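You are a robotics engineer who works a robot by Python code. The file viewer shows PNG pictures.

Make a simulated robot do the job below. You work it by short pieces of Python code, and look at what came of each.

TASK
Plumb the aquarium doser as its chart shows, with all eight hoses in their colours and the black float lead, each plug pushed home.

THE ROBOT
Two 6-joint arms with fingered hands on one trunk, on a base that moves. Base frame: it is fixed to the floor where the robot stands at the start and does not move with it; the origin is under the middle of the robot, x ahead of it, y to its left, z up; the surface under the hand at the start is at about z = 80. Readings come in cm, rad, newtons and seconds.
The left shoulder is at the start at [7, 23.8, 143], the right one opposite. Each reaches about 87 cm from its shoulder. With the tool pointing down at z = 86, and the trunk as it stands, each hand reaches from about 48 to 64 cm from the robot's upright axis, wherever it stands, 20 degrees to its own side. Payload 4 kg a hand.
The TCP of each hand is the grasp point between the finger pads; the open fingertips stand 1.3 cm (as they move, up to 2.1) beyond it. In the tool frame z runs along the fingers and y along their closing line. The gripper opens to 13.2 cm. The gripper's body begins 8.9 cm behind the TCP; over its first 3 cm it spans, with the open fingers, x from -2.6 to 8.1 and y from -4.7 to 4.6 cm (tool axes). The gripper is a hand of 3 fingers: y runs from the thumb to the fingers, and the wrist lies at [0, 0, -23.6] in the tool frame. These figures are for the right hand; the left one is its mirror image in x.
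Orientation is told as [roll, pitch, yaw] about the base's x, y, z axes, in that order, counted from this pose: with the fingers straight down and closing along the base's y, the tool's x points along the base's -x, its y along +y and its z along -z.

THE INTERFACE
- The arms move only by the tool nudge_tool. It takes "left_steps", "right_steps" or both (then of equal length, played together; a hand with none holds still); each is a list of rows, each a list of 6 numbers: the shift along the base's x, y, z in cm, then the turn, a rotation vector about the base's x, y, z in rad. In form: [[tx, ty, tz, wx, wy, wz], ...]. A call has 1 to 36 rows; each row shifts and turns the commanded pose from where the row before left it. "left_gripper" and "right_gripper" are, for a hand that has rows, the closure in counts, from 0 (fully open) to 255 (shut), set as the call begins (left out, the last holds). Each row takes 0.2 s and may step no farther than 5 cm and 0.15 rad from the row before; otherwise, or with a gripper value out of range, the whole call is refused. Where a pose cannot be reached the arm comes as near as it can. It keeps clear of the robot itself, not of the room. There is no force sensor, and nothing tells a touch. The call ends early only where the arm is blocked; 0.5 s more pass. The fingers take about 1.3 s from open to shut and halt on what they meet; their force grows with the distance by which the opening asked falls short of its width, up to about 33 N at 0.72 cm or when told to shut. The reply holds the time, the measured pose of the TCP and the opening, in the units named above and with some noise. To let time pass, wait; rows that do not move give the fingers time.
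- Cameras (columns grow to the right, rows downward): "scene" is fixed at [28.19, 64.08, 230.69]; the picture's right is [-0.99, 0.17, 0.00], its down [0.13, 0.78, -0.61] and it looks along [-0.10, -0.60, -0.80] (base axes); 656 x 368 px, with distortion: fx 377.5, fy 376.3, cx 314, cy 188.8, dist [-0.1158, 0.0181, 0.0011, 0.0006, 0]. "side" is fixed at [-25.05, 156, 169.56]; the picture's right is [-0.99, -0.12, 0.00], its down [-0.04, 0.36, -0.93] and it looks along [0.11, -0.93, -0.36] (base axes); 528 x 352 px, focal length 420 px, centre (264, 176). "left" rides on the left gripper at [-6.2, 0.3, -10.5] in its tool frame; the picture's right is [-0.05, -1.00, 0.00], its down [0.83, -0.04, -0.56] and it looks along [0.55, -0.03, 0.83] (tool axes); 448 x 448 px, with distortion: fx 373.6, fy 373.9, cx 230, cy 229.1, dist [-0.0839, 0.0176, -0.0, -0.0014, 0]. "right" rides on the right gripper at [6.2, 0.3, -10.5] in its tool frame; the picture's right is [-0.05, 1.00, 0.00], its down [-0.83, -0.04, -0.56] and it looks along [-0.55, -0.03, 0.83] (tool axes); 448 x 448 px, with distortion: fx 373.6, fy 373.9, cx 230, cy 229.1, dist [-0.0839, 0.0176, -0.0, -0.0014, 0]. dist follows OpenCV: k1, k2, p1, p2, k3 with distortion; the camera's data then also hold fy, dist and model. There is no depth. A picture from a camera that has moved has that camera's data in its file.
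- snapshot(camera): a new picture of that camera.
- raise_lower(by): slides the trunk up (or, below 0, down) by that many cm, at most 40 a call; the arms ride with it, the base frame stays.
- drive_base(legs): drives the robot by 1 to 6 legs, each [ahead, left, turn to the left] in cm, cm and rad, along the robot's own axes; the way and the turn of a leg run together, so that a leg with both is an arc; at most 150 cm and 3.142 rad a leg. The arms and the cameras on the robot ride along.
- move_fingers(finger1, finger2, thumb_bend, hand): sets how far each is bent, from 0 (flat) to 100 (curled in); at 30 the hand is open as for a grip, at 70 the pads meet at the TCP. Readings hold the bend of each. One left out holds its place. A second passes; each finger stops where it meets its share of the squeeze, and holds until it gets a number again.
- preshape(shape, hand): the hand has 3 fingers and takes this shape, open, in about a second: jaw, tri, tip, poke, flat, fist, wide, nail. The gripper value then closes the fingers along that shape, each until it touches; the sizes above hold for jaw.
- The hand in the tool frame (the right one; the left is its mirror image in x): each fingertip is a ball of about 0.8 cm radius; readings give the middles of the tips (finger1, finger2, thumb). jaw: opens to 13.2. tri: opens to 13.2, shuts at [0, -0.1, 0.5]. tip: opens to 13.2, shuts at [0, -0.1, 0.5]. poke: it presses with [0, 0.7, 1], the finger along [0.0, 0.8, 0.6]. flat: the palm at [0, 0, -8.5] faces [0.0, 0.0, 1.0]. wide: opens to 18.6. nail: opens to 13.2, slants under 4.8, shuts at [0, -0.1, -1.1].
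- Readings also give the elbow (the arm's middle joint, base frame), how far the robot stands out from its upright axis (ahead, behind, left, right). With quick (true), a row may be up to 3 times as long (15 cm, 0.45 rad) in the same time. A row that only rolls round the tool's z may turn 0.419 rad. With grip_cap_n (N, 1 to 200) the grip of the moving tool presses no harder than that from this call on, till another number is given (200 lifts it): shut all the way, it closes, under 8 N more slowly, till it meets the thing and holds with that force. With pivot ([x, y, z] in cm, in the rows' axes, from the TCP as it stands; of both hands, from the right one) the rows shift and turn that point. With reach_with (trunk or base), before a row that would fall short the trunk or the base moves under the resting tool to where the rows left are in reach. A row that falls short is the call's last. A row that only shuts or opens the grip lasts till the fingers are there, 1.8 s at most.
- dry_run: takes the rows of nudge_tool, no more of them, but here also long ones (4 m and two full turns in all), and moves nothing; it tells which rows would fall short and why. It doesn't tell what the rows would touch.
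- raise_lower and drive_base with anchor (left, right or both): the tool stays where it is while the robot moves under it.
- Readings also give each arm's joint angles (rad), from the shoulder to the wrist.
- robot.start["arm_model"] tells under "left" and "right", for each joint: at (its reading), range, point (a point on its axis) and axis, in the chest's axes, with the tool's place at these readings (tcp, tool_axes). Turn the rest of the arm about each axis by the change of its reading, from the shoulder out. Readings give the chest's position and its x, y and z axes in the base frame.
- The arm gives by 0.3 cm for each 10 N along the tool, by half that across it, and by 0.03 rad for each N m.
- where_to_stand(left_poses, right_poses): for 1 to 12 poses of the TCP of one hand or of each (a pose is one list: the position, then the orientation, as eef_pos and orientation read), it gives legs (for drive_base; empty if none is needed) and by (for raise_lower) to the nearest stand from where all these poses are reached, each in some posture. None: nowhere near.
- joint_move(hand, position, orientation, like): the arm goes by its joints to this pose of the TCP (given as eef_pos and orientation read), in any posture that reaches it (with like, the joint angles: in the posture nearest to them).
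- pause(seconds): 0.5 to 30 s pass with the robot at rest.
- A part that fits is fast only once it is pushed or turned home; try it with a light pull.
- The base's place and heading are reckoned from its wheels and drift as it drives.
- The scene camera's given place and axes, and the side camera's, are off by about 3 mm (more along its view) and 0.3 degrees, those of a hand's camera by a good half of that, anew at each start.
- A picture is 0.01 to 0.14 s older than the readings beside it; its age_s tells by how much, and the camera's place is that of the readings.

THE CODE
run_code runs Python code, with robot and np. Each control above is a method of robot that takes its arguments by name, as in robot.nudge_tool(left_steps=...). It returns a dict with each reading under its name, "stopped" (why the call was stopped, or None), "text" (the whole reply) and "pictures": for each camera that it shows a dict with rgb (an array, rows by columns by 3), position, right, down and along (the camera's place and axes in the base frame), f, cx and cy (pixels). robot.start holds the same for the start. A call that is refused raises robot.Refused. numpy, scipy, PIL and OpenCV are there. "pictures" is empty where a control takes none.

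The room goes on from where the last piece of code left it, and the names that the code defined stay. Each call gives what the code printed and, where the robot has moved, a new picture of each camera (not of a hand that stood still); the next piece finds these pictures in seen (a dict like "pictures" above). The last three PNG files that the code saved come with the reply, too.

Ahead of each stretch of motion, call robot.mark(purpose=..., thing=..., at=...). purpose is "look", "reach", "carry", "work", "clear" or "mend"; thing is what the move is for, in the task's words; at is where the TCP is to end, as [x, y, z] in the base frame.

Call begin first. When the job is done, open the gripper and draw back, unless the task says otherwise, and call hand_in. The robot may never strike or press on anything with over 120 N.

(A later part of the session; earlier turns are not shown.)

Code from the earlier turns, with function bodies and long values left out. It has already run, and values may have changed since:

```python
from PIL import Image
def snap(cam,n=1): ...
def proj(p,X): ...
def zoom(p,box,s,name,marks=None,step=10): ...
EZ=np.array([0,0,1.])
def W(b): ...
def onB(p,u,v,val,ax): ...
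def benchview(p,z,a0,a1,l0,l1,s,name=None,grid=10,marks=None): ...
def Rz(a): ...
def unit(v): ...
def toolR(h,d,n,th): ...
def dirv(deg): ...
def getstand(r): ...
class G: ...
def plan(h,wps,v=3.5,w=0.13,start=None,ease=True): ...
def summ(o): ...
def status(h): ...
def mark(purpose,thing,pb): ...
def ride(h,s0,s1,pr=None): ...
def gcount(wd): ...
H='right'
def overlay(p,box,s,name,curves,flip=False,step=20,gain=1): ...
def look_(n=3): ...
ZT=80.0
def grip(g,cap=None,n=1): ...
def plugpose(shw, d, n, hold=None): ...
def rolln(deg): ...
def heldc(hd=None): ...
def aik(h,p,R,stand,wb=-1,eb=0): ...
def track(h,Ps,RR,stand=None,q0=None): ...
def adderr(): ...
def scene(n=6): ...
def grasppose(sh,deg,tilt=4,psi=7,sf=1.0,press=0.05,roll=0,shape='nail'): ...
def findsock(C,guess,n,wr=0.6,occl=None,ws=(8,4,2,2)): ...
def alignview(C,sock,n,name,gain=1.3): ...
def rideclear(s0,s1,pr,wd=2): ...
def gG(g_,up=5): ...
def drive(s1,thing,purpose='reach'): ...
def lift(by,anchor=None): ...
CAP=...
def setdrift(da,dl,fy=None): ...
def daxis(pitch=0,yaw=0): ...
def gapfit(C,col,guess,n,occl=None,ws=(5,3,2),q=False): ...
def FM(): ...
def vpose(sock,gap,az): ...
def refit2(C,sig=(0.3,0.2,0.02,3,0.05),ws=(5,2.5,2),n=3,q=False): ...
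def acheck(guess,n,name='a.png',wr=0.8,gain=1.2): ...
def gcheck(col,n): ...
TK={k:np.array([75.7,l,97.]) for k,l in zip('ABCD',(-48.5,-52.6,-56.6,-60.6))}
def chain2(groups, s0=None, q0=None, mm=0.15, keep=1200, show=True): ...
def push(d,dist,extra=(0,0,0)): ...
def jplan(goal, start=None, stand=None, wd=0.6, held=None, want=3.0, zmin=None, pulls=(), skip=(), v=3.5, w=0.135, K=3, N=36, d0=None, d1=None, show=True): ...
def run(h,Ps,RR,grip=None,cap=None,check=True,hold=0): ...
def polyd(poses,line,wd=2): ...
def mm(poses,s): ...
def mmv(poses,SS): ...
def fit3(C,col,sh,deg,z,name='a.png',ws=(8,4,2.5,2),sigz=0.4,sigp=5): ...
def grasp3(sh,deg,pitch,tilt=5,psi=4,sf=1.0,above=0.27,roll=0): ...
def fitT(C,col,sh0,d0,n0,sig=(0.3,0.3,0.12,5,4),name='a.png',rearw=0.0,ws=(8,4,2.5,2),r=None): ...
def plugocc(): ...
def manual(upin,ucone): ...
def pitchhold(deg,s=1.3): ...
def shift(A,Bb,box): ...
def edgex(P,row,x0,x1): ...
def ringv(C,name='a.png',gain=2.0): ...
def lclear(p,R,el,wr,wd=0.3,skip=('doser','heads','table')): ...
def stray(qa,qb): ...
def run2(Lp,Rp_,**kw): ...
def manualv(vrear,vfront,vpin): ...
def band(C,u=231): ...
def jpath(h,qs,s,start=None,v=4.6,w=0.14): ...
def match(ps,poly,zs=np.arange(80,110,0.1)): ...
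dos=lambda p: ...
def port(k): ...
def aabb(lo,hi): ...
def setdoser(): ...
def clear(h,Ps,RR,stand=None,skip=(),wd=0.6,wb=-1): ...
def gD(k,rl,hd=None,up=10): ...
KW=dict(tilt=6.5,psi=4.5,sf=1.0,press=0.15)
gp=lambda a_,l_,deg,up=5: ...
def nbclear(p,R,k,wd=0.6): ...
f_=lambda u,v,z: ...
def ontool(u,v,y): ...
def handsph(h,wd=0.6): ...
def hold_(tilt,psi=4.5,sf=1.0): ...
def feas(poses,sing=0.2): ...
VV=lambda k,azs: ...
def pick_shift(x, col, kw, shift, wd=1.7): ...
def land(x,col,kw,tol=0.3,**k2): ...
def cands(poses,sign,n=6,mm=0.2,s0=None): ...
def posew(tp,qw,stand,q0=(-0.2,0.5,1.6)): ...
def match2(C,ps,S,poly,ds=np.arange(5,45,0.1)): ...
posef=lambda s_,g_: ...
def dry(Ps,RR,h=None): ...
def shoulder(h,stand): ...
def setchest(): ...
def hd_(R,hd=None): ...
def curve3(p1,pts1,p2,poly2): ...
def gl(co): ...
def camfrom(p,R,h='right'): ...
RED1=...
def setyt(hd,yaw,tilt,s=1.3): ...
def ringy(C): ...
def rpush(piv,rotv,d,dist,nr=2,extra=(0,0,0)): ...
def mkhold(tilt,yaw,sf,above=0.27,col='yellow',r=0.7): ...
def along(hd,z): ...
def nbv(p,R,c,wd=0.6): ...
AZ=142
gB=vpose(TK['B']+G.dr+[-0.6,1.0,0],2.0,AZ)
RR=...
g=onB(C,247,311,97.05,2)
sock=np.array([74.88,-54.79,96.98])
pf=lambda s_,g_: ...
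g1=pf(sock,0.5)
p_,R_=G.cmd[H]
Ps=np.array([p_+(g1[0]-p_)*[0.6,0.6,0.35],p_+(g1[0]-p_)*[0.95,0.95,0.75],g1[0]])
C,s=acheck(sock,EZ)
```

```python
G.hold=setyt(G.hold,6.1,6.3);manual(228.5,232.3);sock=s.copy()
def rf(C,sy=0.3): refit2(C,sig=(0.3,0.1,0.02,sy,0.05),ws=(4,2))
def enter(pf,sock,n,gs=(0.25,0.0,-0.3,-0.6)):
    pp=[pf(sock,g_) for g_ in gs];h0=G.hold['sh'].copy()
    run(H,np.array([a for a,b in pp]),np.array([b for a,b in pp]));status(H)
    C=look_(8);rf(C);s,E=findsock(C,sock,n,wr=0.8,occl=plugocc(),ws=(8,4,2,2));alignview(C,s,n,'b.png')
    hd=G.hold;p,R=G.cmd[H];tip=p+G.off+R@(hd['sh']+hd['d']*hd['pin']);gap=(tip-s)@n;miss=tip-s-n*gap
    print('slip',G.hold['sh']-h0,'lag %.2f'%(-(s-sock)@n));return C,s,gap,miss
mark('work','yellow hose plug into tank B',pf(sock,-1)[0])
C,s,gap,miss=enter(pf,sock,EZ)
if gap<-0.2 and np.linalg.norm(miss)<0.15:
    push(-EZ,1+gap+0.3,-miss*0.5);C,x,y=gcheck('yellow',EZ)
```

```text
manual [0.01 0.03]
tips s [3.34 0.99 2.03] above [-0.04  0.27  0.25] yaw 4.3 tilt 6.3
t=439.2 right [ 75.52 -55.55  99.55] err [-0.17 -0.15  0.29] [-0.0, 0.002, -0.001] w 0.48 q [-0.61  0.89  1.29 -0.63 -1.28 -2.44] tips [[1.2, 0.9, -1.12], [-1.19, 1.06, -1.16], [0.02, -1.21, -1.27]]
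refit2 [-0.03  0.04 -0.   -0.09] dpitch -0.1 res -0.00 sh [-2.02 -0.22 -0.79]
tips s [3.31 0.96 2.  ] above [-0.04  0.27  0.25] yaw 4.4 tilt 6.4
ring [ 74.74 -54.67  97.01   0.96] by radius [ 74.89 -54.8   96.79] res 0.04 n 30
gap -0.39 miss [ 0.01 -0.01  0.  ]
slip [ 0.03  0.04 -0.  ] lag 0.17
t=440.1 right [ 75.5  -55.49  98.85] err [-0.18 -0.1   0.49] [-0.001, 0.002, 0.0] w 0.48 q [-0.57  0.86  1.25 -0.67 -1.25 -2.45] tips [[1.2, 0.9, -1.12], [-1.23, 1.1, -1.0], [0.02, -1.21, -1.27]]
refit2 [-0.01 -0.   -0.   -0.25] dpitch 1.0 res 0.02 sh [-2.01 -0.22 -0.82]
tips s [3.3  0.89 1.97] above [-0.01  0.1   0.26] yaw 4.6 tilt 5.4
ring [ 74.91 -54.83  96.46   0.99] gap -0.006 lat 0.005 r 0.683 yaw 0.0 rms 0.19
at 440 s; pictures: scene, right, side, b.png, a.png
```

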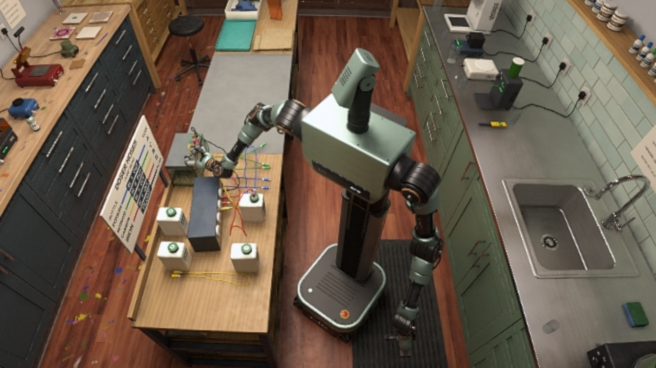

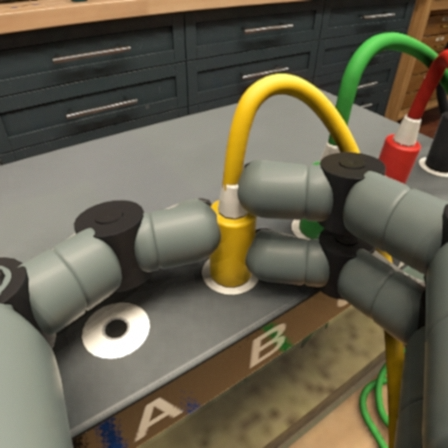

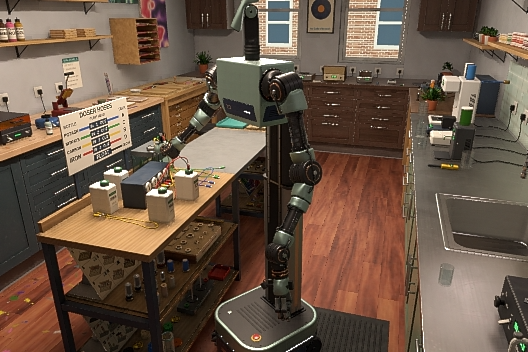

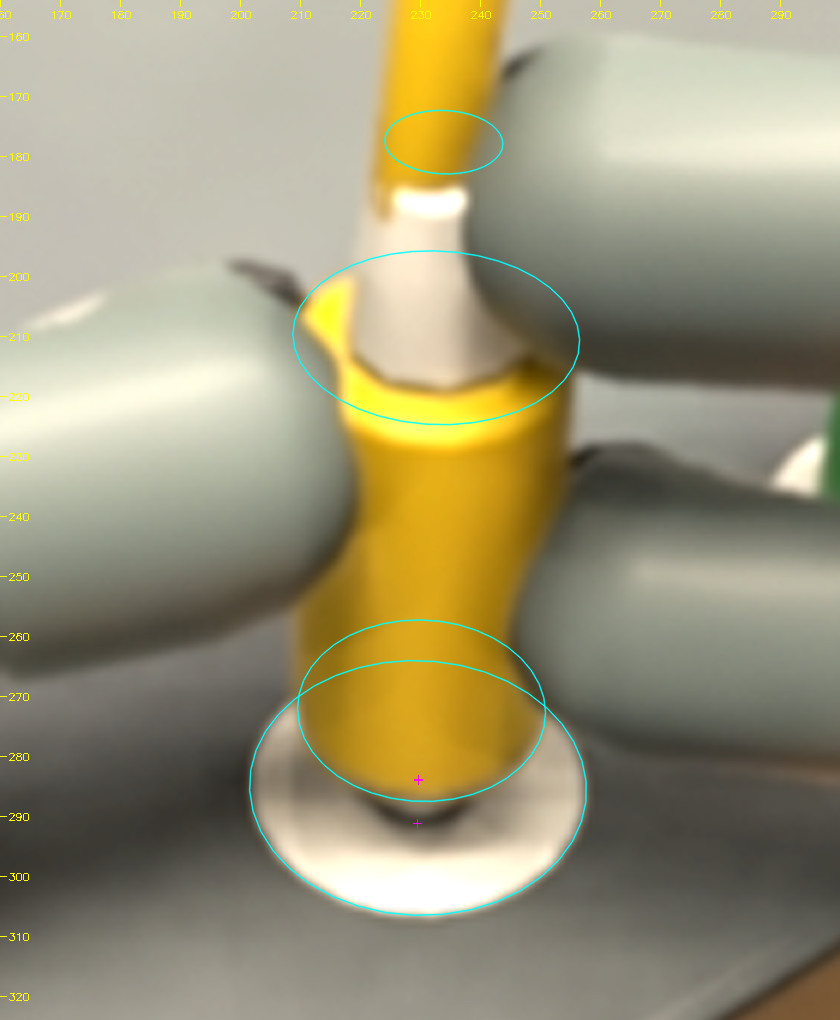

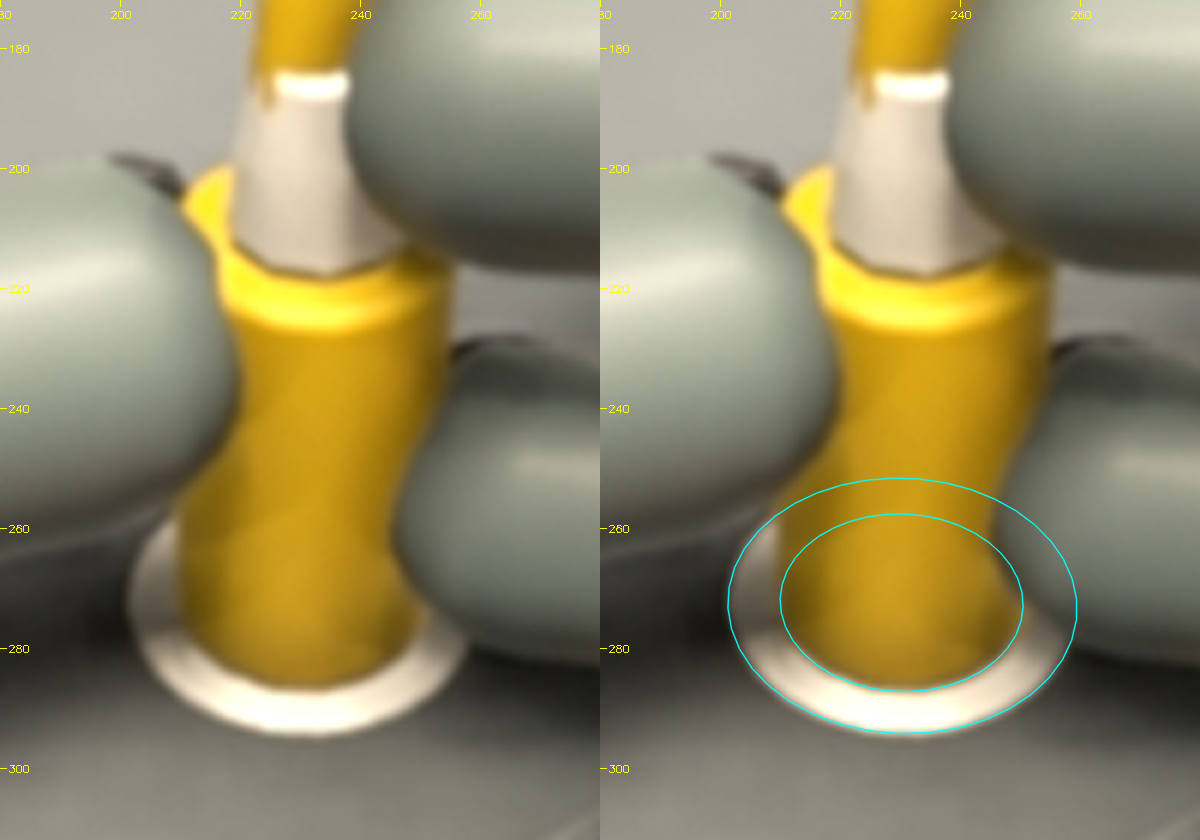

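```python
def letgo(col,n,thing,lag,guess,pull=0.18,wd=1.8,rise=(0.3,1.5,3.2),more=(0,0.15,0.4),lim=0.13,side=None):
    n=np.array(n,float);p_,R_=G.cmd[H]
    run(H,np.array([p_+n*lag*0.7,p_+n*(lag+pull)]),np.array([R_,R_]));status(H)
    C,x,y=gcheck(col,n)
    if y[0]>lim: print('NOT HELD');return None
    p_,R_=G.cmd[H];up=-R_[:,2] if side is None else unit(side);up=unit(up-n*min(0,up@n));mark('clear',thing,p_+up*8)
    Ps=np.array([p_-n*pull*0.6]+[p_-n*pull*0.6+up*r_+n*m_ for r_,m_ in zip(rise,more)]);RR=np.array([R_]*len(Ps))
    run(H,Ps,RR,grip=gcount(wd));status(H);C=look_(6)
    x,y=gapfit(C,col,guess,n,occl=FM(),q=True,ws=(8,4,2));x,y=gapfit(C,col,x[:3],n,occl=FM())
    c=proj(C,W(x[:3])).round();overlay(C,np.array([c[0]-110,c[1]-110,c[0]+110,c[1]+50]),4,'a.png',[],gain=1.2,step=20);return C
C=letgo('yellow',EZ,'yellow hose plug in tank B',0.5,sock)
sc=scene(16);sd=snap('side',12);benchview(sc,80.5,30,85,-85,15,10,'b.png')
zoom(sd,(140,125,225,215),9,'c.png',step=10)
```

```text
t=441.0 right [ 75.73 -55.71  98.94] err [ 0.05 -0.32 -0.1 ] [0.005, 0.008, -0.001] w 0.47 q [-0.59  0.87  1.28 -0.64 -1.26 -2.44] tips [[1.2, 0.9, -1.12], [-1.21, 1.08, -1.11], [0.02, -1.21, -1.27]]
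refit2 [ 0.09 -0.   -0.   -0.32] dpitch 1.5 res 0.02 sh [-2.09 -0.23 -0.85]
tips s [3.39 1.01 2.04] above [0.04 0.2  0.28] yaw 5.0 tilt 3.9
ring [ 74.87 -54.79  97.06   0.99] gap 0.026 lat 0.004 r 0.682 yaw 0.1 rms 0.19
t=442.2 right [ 73.27 -53.56  99.93] err [ 0.09 -0.14  0.25] [0.002, 0.005, 0.002] w 1.97 q [-0.66  0.88  1.41 -0.62 -1.37 -2.46] tips [[1.19, 1.83, -1.15], [-1.3, 1.75, -1.11], [-0.02, -1.95, -1.2]]
ring [ 74.57 -54.61  97.01   0.96] gap 0.086 lat -0.014 r 0.683 yaw 1.1 rms 0.19
at 442 s; pictures: scene, right, side, a.png, b.png, c.png
```

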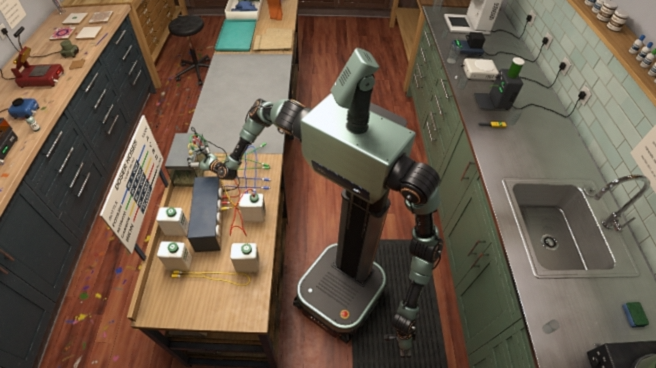

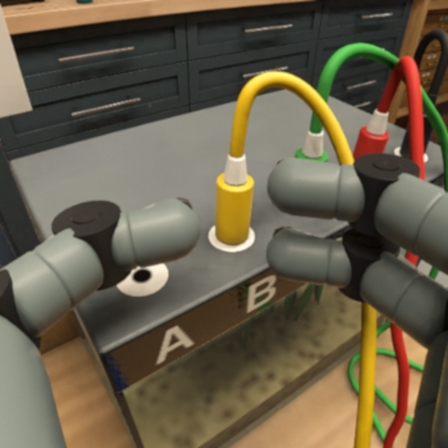

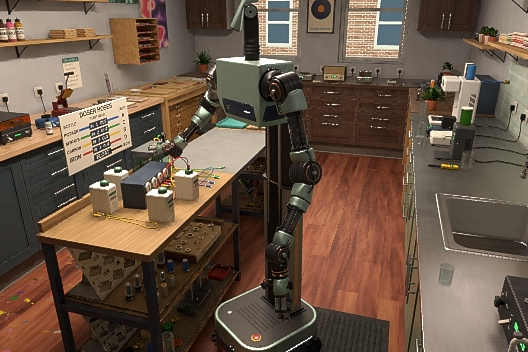

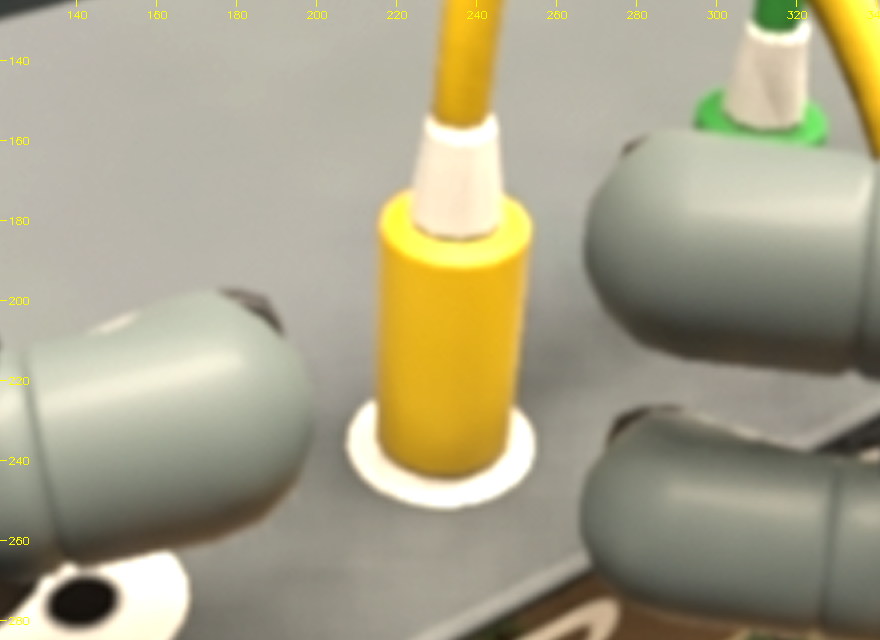

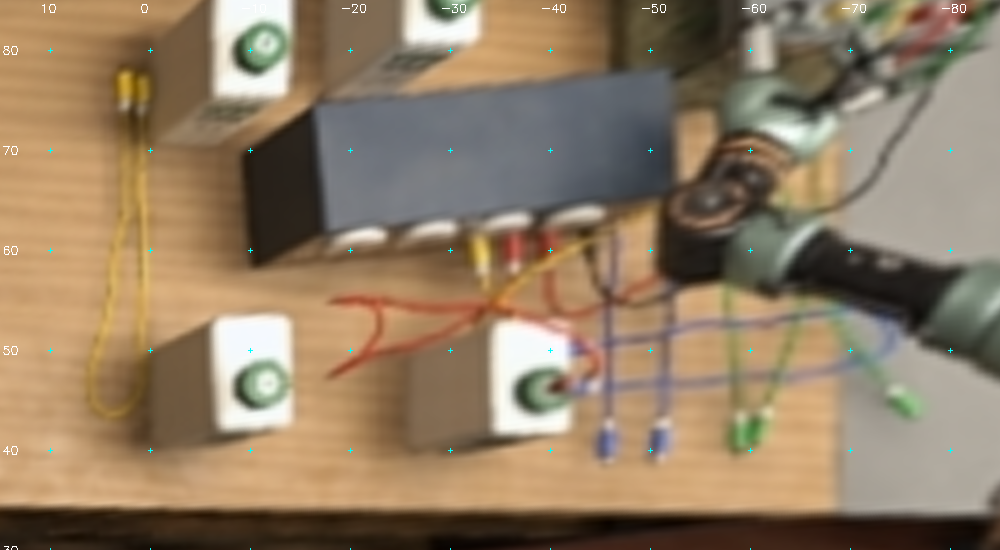

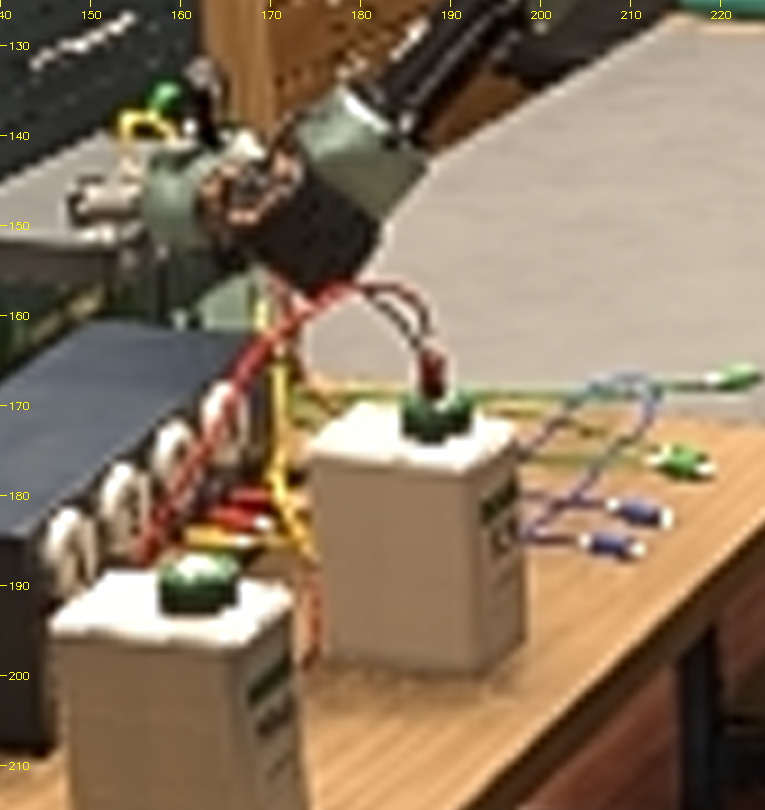

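```python
print(G.dr)
benchview(sc,80.4,40,82,-6,14,22,'a.png',grid=2)
dr=G.dr
def rakepose(th,deg,wd=2.0,tilt=3,press=0.05):
    R=toolR(H,dirv(deg),EZ,np.radians(tilt));t=R@[0,-(wd/2+0.87),-1.2];r=R@[1.2,wd/2+0.85,-1.1]
    p=np.array([th[0],th[1],0.])-t;p[2]=ZT+0.87-press-min(r[2],t[2]);return p-G.off,R
z0=rakepose(np.array([55.5,2.1,0])+dr,8);z1=rakepose(np.array([68,8,0])+dr,8)
gy=grasppose(np.array([76,9,80.7])+dr,5,**KW)
hd=mkhold(7,4.5,1.0)
for rl in (20,26,30,34,38):
  for tl in (5,7,9):
    hd=mkhold(tl,4.5,1.0);o=[plugpose(port('in3')-daxis()*g_,daxis(),rolln(rl),hd) for g_ in(1.5,0.5,0)]
    print(rl,tl,{k:v[0] for k,v in clear(H,[x[0] for x in o],[x[1] for x in o],np.array([0,-28,144,1.]),skip=('pI','table')).items() if k!='cFR'},nbclear(*o[2],'out3'))
hd=mkhold(7,4.5,1.0)
o=chain2([[('y1',[z0,z1]+gG(gy))],[('in3_%d'%rl,gD('in3',rl,hd)) for rl in (28,)]])
o=chain2([[('all',[z0,z1]+gG(gy)+gD('in3',28,hd))]])
```

```text
[-0.21 -2.04  0.  ]
20 5 {'FR': -0.1, 'heads': -0.58, 'doser': -0.04} 0.31
20 7 {'FR': -0.3, 'heads': -0.4, 'doser': 0.04} 0.3
20 9 {'FR': -0.3, 'heads': -0.21, 'doser': 0.05} 0.28
26 5 {'FR': 0.7, 'heads': -0.6, 'doser': -0.35} 0.57
26 7 {'FR': 0.6, 'heads': -0.41, 'doser': -0.35} 0.55
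26 9 {'FR': 0.4, 'heads': -0.22, 'doser': -0.35} 0.54
30 5 {'FR': 1.3, 'heads': -0.64, 'doser': -0.35} 0.74
30 7 {'FR': 1.2, 'heads': -0.35, 'doser': -0.35} 0.72
30 9 {'FR': 1.0, 'heads': -0.09, 'doser': -0.35} 0.71
34 5 {'FR': 1.9, 'heads': -0.73, 'doser': -0.35} 0.91
34 7 {'FR': 1.8, 'heads': -0.41, 'doser': -0.35} 0.89
34 9 {'FR': 1.6, 'heads': -0.1, 'doser': -0.35} 0.88
38 5 {'FR': 2.5, 'heads': -0.8, 'doser': -0.35} 1.08
38 7 {'FR': 2.3, 'heads': -0.46, 'doser': -0.35} 1.06
38 9 {'FR': 2.1, 'heads': -0.12, 'doser': -0.35} 1.05
('y1', [0.0, -10.0, 134.0, 1.0], 0.26, [-0.11, 0.49, 1.73, 0.43, -1.56, -0.64])
('in3_28', [0.0, -10.0, 149.0, 1.0], 0.27, [-0.52, 0.68, 1.43, 0.29, -1.26, -0.65])
cost 103.11357116699219
('all', [-2.0, -19.0, 129.0, 0.9], -0.0, [0.29, 0.16, 1.5, 0.11, -1.75, -0.83])
cost 127.7413330078125
at 442 s; pictures: a.png
```

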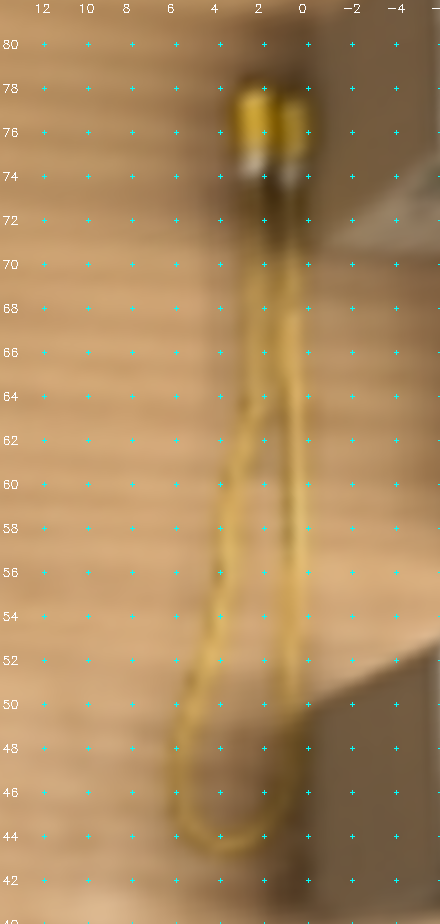

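```python
_hs1=handsph
def handsph(h,wd=0.6):
    L=_hs1(h,wd);return L[~(np.abs(L[:,0]+4.2)<1e-6)]
for rl,tl in [(26,7),(26,10),(30,10),(26,12)]:
    hd=mkhold(tl,4.5,1.05);o=[plugpose(port('in3')-daxis()*g_,daxis(),rolln(rl),hd) for g_ in(1.5,0.5,0)]
    print(rl,tl,{k:v for k,v in clear(H,[x[0] for x in o],[x[1] for x in o],np.array([0,-10,149,1.]),skip=('pI','table')).items() if k!='cFR'},nbclear(*o[2],'out3'))
s0=getstand(G.r);s1=np.array([0,-10,s0[2],1.0]);s2=np.array([0,-10,134,1.0])
tp=ride(H,s1,s0,(np.array([58,2.5,100.5]),np.eye(3)))[0];print(tp)
print(aik(H,*z0,s2,-1)[0])
for qw in [(0.35,-1.75,-0.6),(0.45,-1.8,-0.6),(0.4,-1.7,-0.7)]:
    pr_,q=posew(tp,qw,s0);print(np.round(q,2),hd_(ride(H,s0,s1,pr_)[1],mkhold(0,0,1)),rideclear(s0,s1,pr_))
pr_,q=posew(tp,(0.45,-1.8,-0.6),s0)
up=-G.cmd[H][1][:,2]
Ps,RR=jplan(pr_,want=3.0,wd=2.0,d0=up+EZ*0.3,K=4,v=4.0);print(polyd(list(zip(Ps,RR)),RED1+G.dr,2.0))
```

```text
26 7 {'FR': (0.6, 0, 33), 'heads': (-0.36, 2, 11), 'doser': (0.1, 2, 1)} 0.55
26 10 {'FR': (0.3, 0, 33), 'heads': (-0.08, 2, 11), 'doser': (0.1, 2, 1)} 0.53
30 10 {'FR': (0.9, 0, 33), 'heads': (0.04, 2, 11), 'doser': (0.1, 2, 1)} 0.7
26 12 {'FR': (0.2, 0, 33), 'heads': (0.11, 2, 11), 'doser': (0.1, 2, 1)} 0.52
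[ 58.75 -12.39 100.5 ]
[-0.11  0.49  1.73  0.43 -1.56 -0.64]
[-0.11  0.6   2.04  0.35 -1.75 -0.6 ] ('head 14 pitch 15 toolz', array([ 0.27,  0.  , -0.96])) ({}, 'base front 28.5', 'left hand', array([-25.17,  36.71,  66.6 ]))
[-0.05  0.62  1.98  0.45 -1.8  -0.6 ] ('head 13 pitch 10 toolz', array([ 0.19, -0.02, -0.98])) ({}, 'base front 28.5', 'left hand', array([-25.17,  36.71,  66.6 ]))
[-0.13  0.64  2.05  0.4  -1.7  -0.7 ] ('head 22 pitch 15 toolz', array([ 0.27,  0.04, -0.96])) ({}, 'base front 28.5', 'left hand', array([-25.17,  36.71,  66.6 ]))
rows 21 minmargin 0.10@13 maxstep 0.12 endq [-0.05  0.62  1.98  0.45 -1.8  -0.6 ] elbowz 117 {'tank': (2.1, 0, 16), 'rD': (2.1, 0, 5), 'pI': (3.0, 2, 29), 'pC': (3.1, 0, 4), 'pD': (3.3, 0, 4), 'doser': (3.78, 8, 5)} rot 151 of 151 
   [[73, -53, 100], [71, -51, 100], [69, -49, 101], [68, -45, 101], [67, -40, 100], [65, -36, 100], [64, -31, 100], [63, -26, 100], [61, -21, 100], [60, -16, 100], [59, -12, 101]]
[ 8.4  7.5  6.9  6.6  6.7  7.2  8.2  9.5 10.8 11.7 11.3 11.   9.9  8.8  8.   7.8  8.2  8.5  9.   9.7  9.9]
at 442 s; pictures: none, as the robot has not moved
```

```python
mark('reach','yellow hose (second one)',z0[0])
if dry(Ps,RR):
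    run(H,Ps,RR,grip=gcount(2.4));status(H)
    drive(s1,'yellow hose',None);print(setchest())
    p_,R_=G.cmd[H];s_=getstand(G.r)
    print(clear(H,[p_-EZ*10],[R_],s_-[0,0,10,0],wd=2.4))
    C=look_(4);overlay(C,np.array([0,0,448,448]),2,'a.png',[proj(C,W(CAP[k]+G.dr)) for k in('CARBON',)]+[proj(C,W(np.array([77.5,2.5,80.7])+G.dr))],step=40)
```

```text
t=447.4 right [ 58.91 -12.35 100.53] err [0.16 0.04 0.03] [-0.001, 0.001, 0.002] w 2.23 q [-0.04  0.63  1.97  0.46 -1.8  -0.6 ] tips [[1.2, 2.07, -1.07], [-1.23, 1.95, -1.09], [0.01, -2.13, -1.18]]
stand [ -0.48 -10.36 144.08   1.  ] t 449.2 hand [ 58.02   2.67 100.66]
[  0.75  -2.16 144.15]
{'pI': (-3.2, 0, 50)}
at 449 s; pictures: scene, right, left, side, a.png
```

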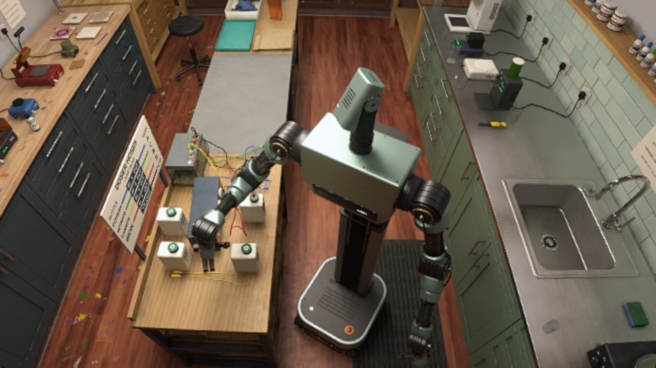

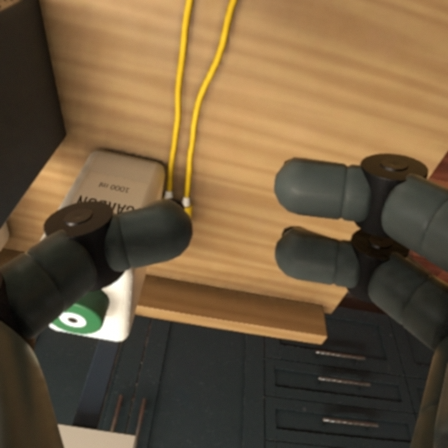

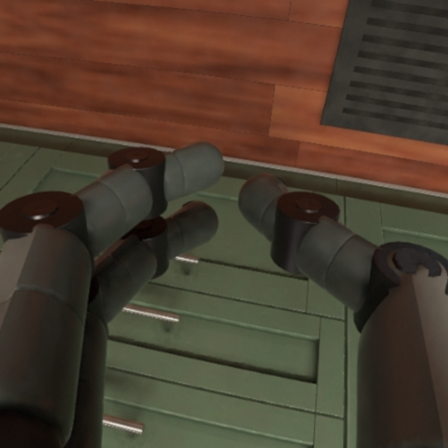

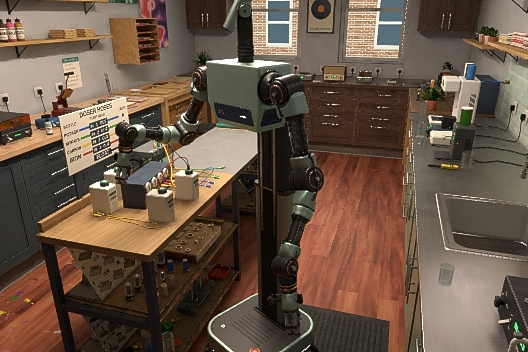

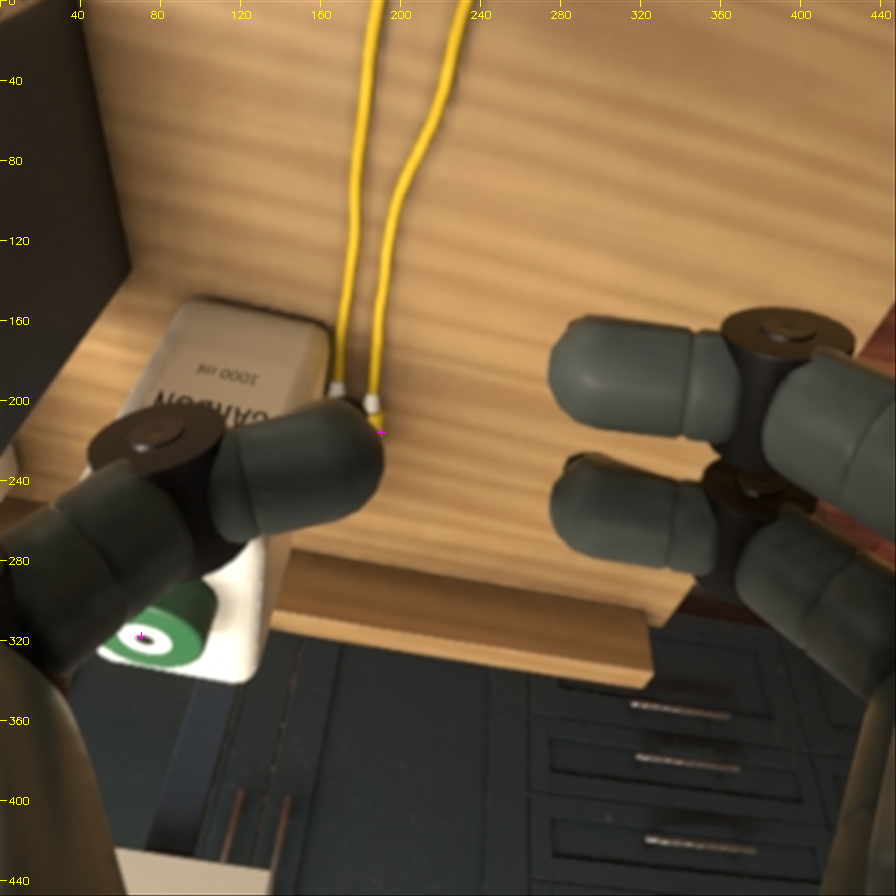

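```python
c=onB(C,72,319.5,96.3,2);print(c-CAP['CARBON'])
for px in [(187,3),(178,90),(175,130),(169,190),(231,3),(216,60),(199,100),(191,145),(186,196)]: print(px,onB(C,*px,80.27,2))
print(onB(C,166,165,80.0,2))
def armred(p,R,s):
    q,m,el,wr=aik(H,p,R,s,-1);Cc=np.array([wr+(el-wr)*u for u in(.2,.4,.6,.8,1)]);r=np.array([4.5,4.5,5,5.5,6.5])
    P=RED1+G.dr;P=np.vstack([P[i]+(P[i+1]-P[i])*u for i in range(len(P)-1) for u in np.linspace(0,1,6)])
    return np.round(m,2),np.round(el),round(float((np.linalg.norm(Cc[:,None]-P[None],axis=2).min(1)-r).min()),1)
for Hh in (134,137,139):
    s=s_.copy();s[2]=Hh;print(Hh,[armred(*x,s) for x in((p_+EZ*(Hh-s_[2]),R_),z0,z1,gy)])
```

```text
[-0.06 -1.97  0.  ]
(187, 3) [57.2  -1.84 80.27]
(178, 90) [63.86 -1.96 80.27]
(175, 130) [67.63 -1.94 80.27]
(169, 190) [74.59 -2.08 80.27]
(231, 3) [56.64  1.26 80.27]
(216, 60) [60.85  0.79 80.27]
(199, 100) [64.41 -0.14 80.27]
(191, 145) [68.89 -0.37 80.27]
(186, 196) [75.01 -0.3  80.27]
[71.77 -2.58 80.  ]
134 [(np.float64(0.18), array([ 41., -25., 107.]), -0.5), (np.float64(0.43), array([ 37., -25., 105.]), 1.7), (np.float64(0.48), array([ 44., -14., 108.]), 5.0), (np.float64(0.24), array([ 47., -12., 110.]), 7.1)]
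137 [(np.float64(0.18), array([ 41., -25., 110.]), 1.5), (np.float64(0.51), array([ 36., -24., 107.]), 3.7), (np.float64(0.36), array([ 44., -13., 111.]), 7.7), (np.float64(0.08), array([ 47., -11., 114.]), 10.7)]
139 [(np.float64(0.18), array([ 41., -25., 112.]), 3.1), (np.float64(0.56), array([ 36., -24., 109.]), 5.1), (np.float64(0.26), array([ 44., -12., 113.]), 9.8), (np.float64(-0.08), array([ 47.,  -9., 116.]), 13.7)]
at 449 s; pictures: none, as the robot has not moved
```

```python
setdrift(0.1,-2.0)
lift(-8.5)
wd=2.4;kp=lambda a_,l_,dg,up=0:(lambda g:(g[0]+EZ*up,g[1]))(rakepose([a_,l_],dg,wd=wd,tilt=3,press=0.12))
pre=kp(55.5,-0.15,10,2.5)
P1,R1=plan(H,[(pre[0]+[0.3,0.3,3.5],pre[1]),pre],v=3.2)
print(summ(track(H,P1,R1)),clear(H,P1,R1,wd=wd,skip=('table',)))
run(H,P1,R1);status(H);adderr();C=look_(4)
Image.fromarray(C['rgb']).resize((896,896),Image.BICUBIC).save('a.png')
print(G.cmd[H][0]+G.cmd[H][1]@G.r['right_fingertips'][2])
```

```text
t=450.8 right [58.08  2.54 92.33] err [ 0.05 -0.12  0.17] [-0.0, 0.001, -0.003] w 2.23 q [-0.01  0.59  1.96  0.42 -1.83 -0.62] tips [[1.2, 2.07, -1.07], [-1.23, 1.95, -1.09], [0.01, -2.13, -1.18]]
[ -0.49 -10.39 135.52   1.  ]
rows 5 minmargin 0.20@0 maxstep 0.06 endq [-0.09  0.49  1.75  0.43 -1.6  -0.67] elbowz 107 {'pI': (-1.9, 1, 50), 'FL': (1.4, 4, 39), 'cFL': (3.3, 4, 39)}
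t=452.9 right [55.18  1.92 82.55] err [-0.02  0.02  0.34] [-0.002, -0.001, -0.002] w 2.23 q [-0.09  0.49  1.75  0.43 -1.61 -0.66] tips [[1.2, 2.07, -1.07], [-1.23, 1.95, -1.09], [0.01, -2.13, -1.18]]
[55.5  -0.21 83.39]
at 453 s; pictures: scene, right, left, side, a.png
```

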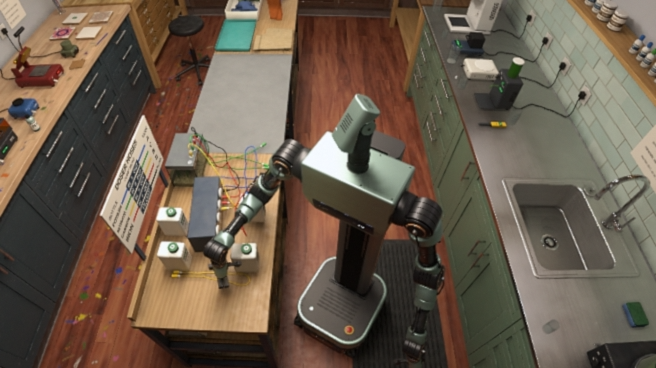

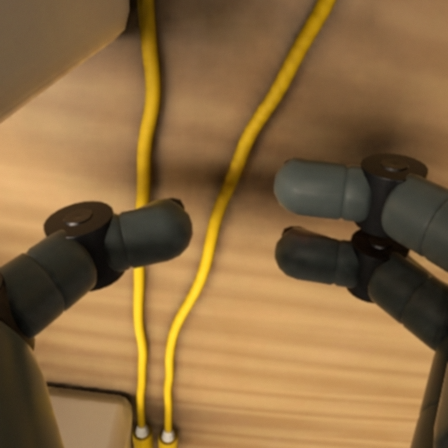

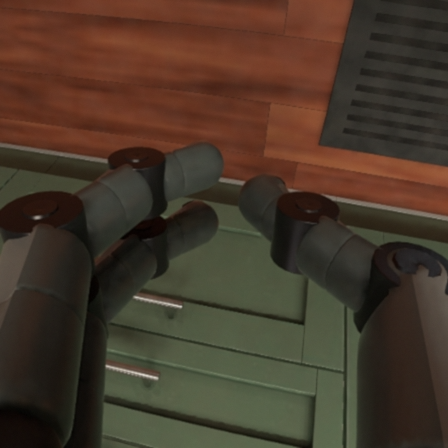

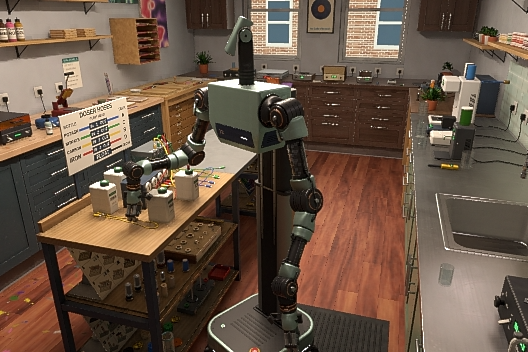

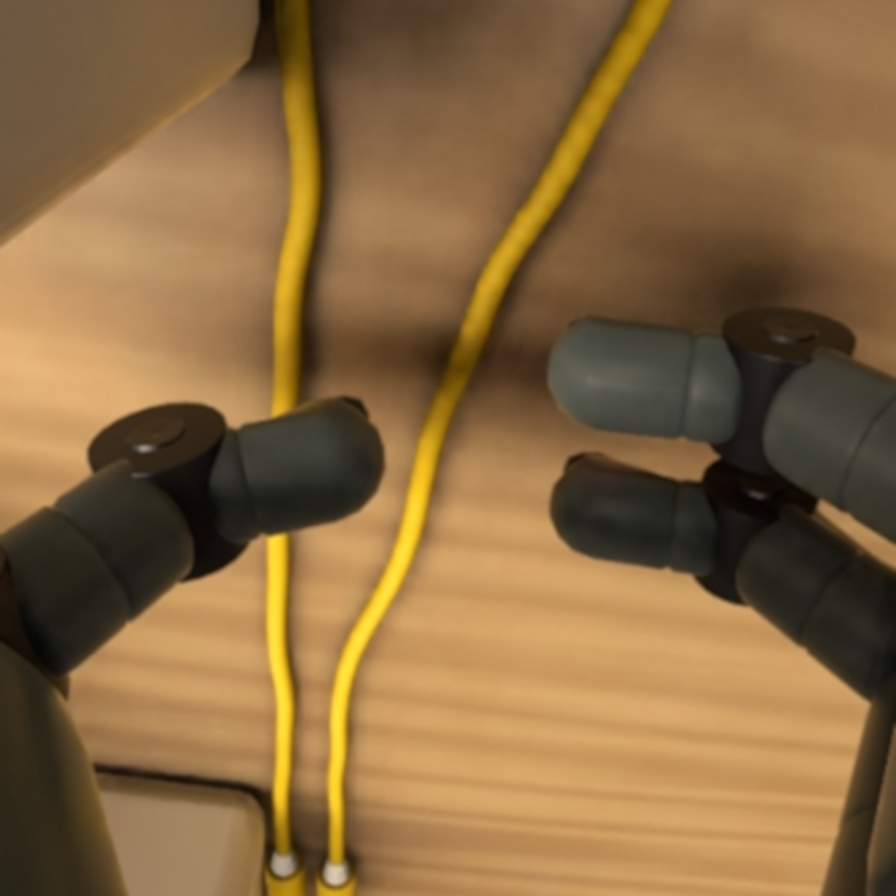

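```python
for px in [(150,115),(144,160),(142,200),(250,135),(232,178),(218,215)]: print(px,onB(C,*px,80.27,2))
G.off=np.array([0,0,0.15]);G.errs=[G.off.copy()]
P1,R1=plan(H,[kp(55.5,0.0,10,0.9),kp(55.5,0.05,10,0)],v=1.0,ease=False)
P2,R2=plan(H,[kp(56.7,1.4,10),kp(60,3.2,10),kp(65,4.9,8),kp(69,5.7,6)],v=1.8,start=kp(55.5,0.05,10,0))
Ps=np.vstack([P1,P2]);RR=np.concatenate([R1,R2]);print(summ(track(H,Ps,RR)),clear(H,Ps,RR,wd=wd,skip=('table','pI')))
mark('work','yellow hose: part its plugs',Ps[-1])
run(H,Ps,RR);status(H);C=look_(4)
Image.fromarray(C['rgb']).resize((896,896),Image.BICUBIC).save('a.png')
sc=scene(8);benchview(sc,80.5,30,90,-25,25,12,'b.png')
```

```text
(150, 115) [53.19 -1.18 80.27]
(144, 160) [54.9  -1.39 80.27]
(142, 200) [56.64 -1.48 80.27]
(250, 135) [53.49  2.27 80.27]
(232, 178) [55.25  1.87 80.27]
(218, 215) [56.98  1.53 80.27]
rows 13 minmargin 0.37@12 maxstep 0.09 endq [ 0.42  0.44  0.99  0.36 -1.41 -0.91] elbowz 106 {'FL': (1.5, 0, 39), 'cFL': (3.3, 3, 47), 'BL': (3.7, 12, 18)}
t=456.0 right [68.83  7.91 79.78] err [-0.02  0.15  0.22] [0.0, -0.001, 0.002] w 2.35 q [ 0.43  0.44  0.98  0.36 -1.41 -0.91] tips [[1.18, 1.91, -1.08], [-1.23, 1.95, -1.09], [0.01, -2.13, -1.18]]
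at 456 s; pictures: scene, right, side, a.png, b.png
```

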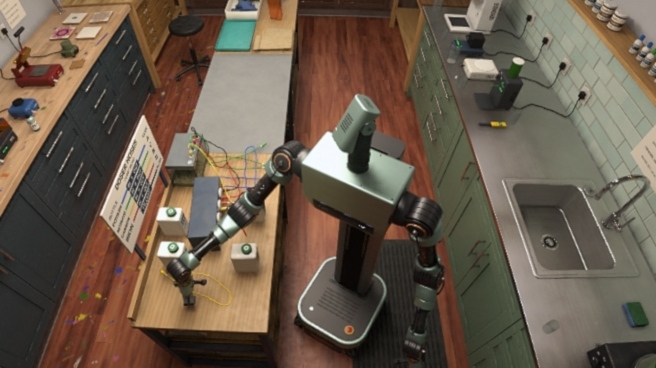

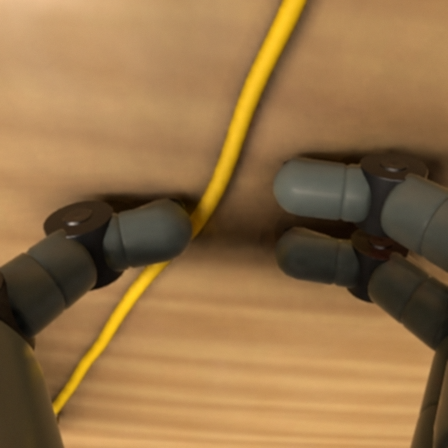

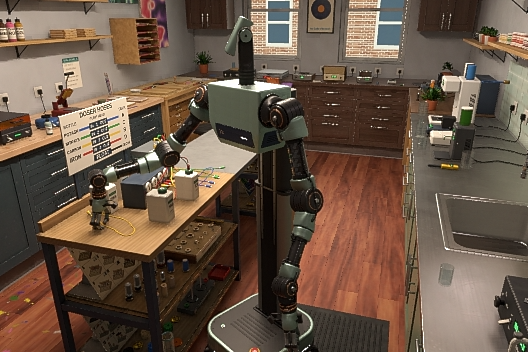

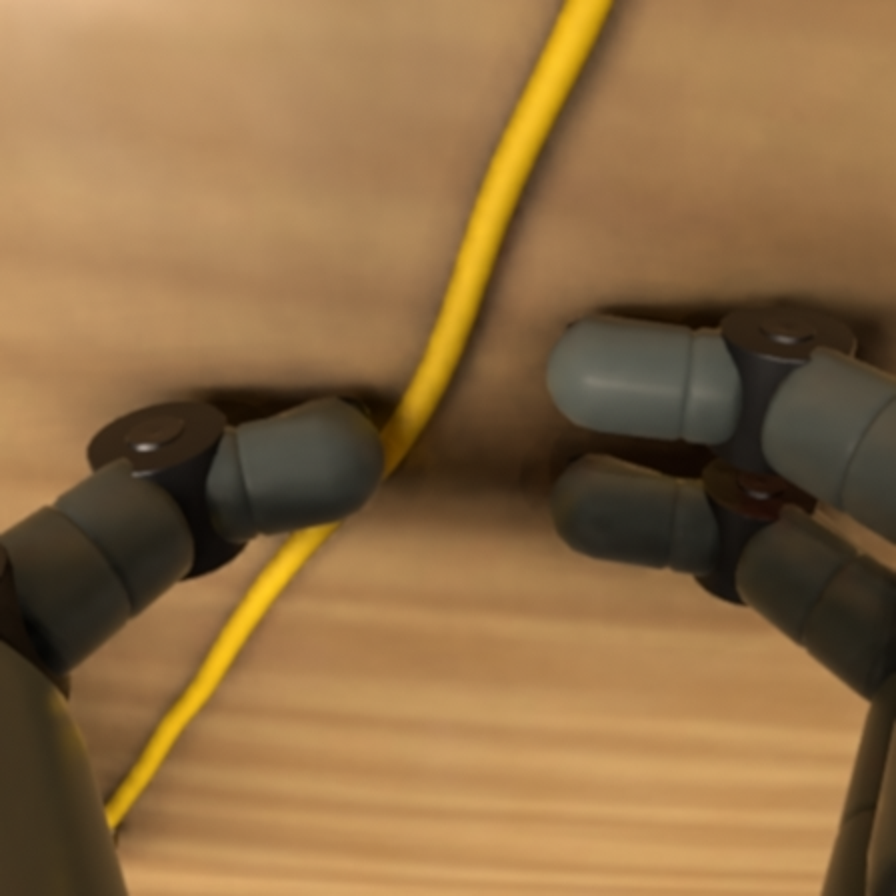

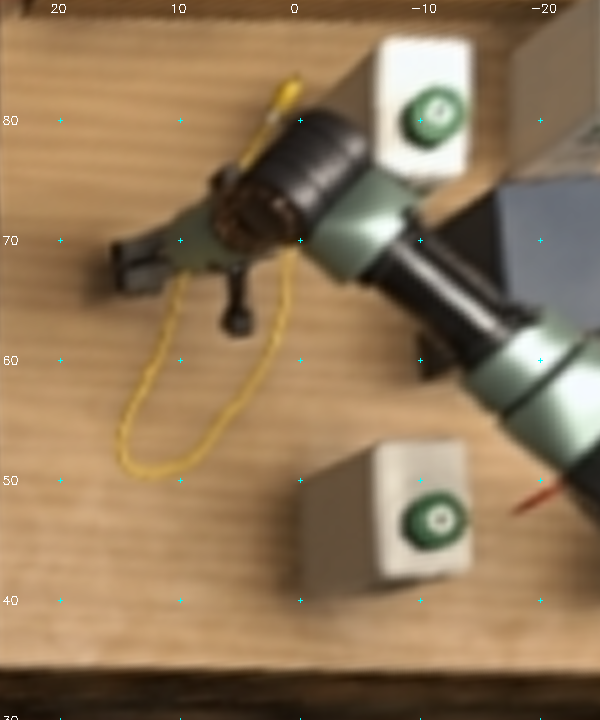

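```python
p_,R_=G.cmd[H];R1=Rz(np.radians(-8))@R_
mark('mend','yellow hose: draw its plug into the open',p_+[-12,7,0])
run(H,np.array([p_+[0,-0.4,0.03]]),np.array([R1]),grip=255,cap=6);grip(255)
C=look_(3);Image.fromarray(C['rgb']).resize((896,896),Image.BICUBIC).save('a.png')
```

```text
t=458.0 right [68.87  7.46 79.83] err [0.02 0.1  0.24] [0.003, 0.003, -0.005] w 0.01 q [ 0.42  0.45  0.99  0.36 -1.42 -0.76] tips [[1.19, 0.51, -1.03], [-1.18, 0.31, -1.01], [-0.02, -1.02, -1.05]]
at 458 s; pictures: scene, right, side, a.png
```

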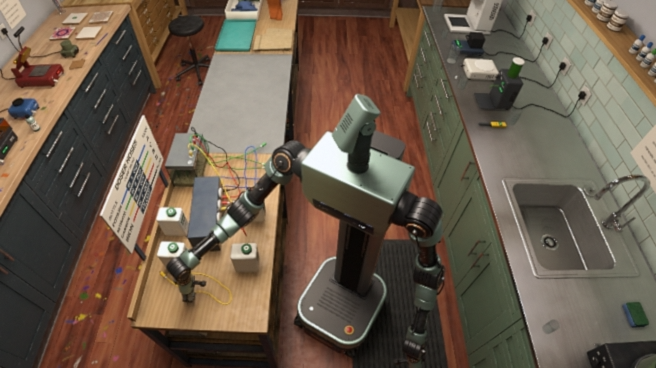

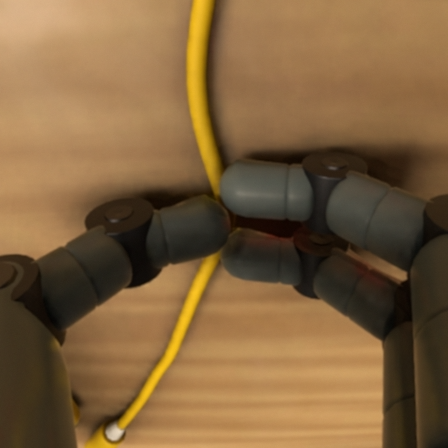

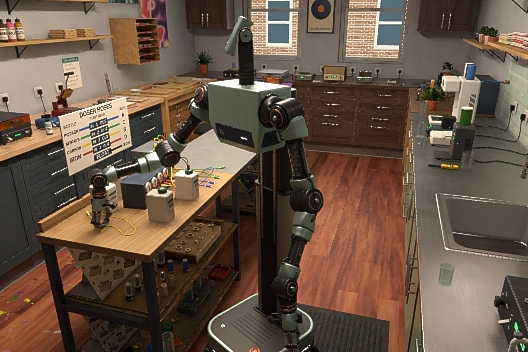

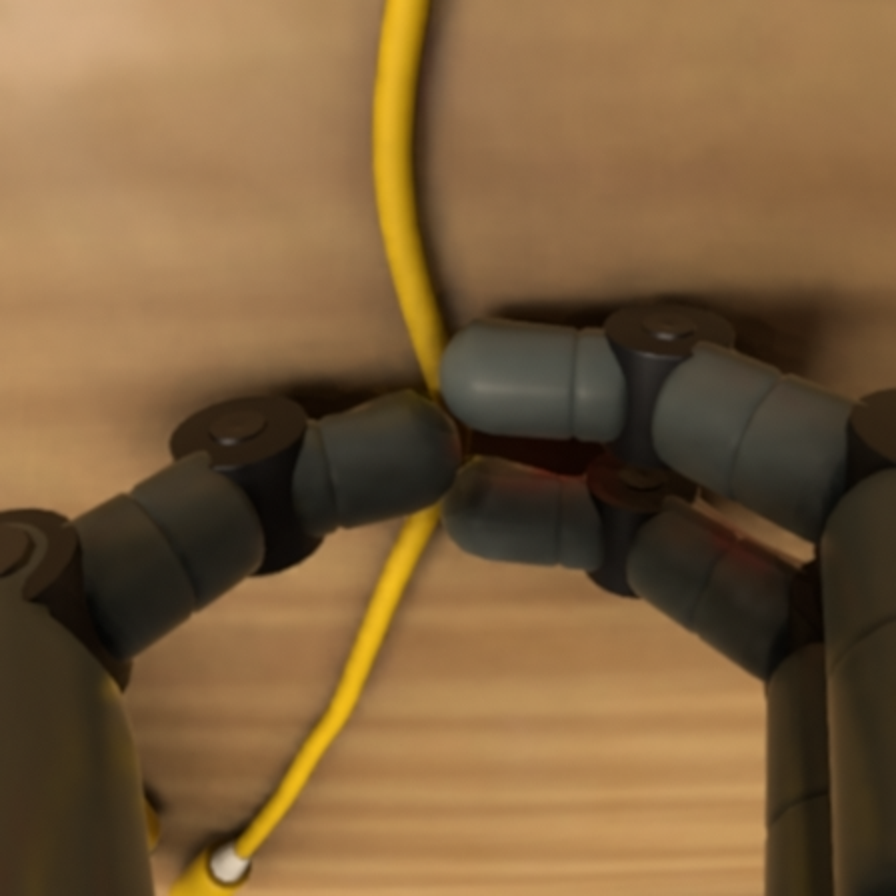

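```python
p_,R_=G.cmd[H]
Ps,RR=plan(H,[(p_+[-3,2.6,0.25],R_),(p_+[-11.5,6.5,0.3],Rz(np.radians(-3))@R_)],v=2.2);print(summ(track(H,Ps,RR)),clear(H,Ps,RR,wd=0.3,skip=('table','pI')),armred(Ps[-1],RR[-1],getstand(G.r)))
run(H,Ps,RR);status(H);C=look_(4)
Image.fromarray(C['rgb']).resize((896,896),Image.BICUBIC).save('a.png')
sc=scene(8);benchview(sc,80.5,30,90,-25,28,12,'b.png')
```

```text
rows 8 minmargin 0.39@0 maxstep 0.05 endq [ 0.3   0.21  1.29  0.14 -1.56 -0.54] elbowz 106 {'cFL': (3.4, 7, 49)} (np.float64(0.45), array([ 37., -11., 106.]), 10.3)
t=460.0 right [57.51 13.75 79.89] err [ 0.17 -0.11 -0.  ] [0.002, 0.004, -0.003] w 0.01 q [ 0.3   0.22  1.28  0.15 -1.55 -0.54] tips [[1.19, 0.51, -1.03], [-1.18, 0.31, -1.01], [-0.02, -0.87, -1.07]]
at 460 s; pictures: scene, right, side, a.png, b.png
```

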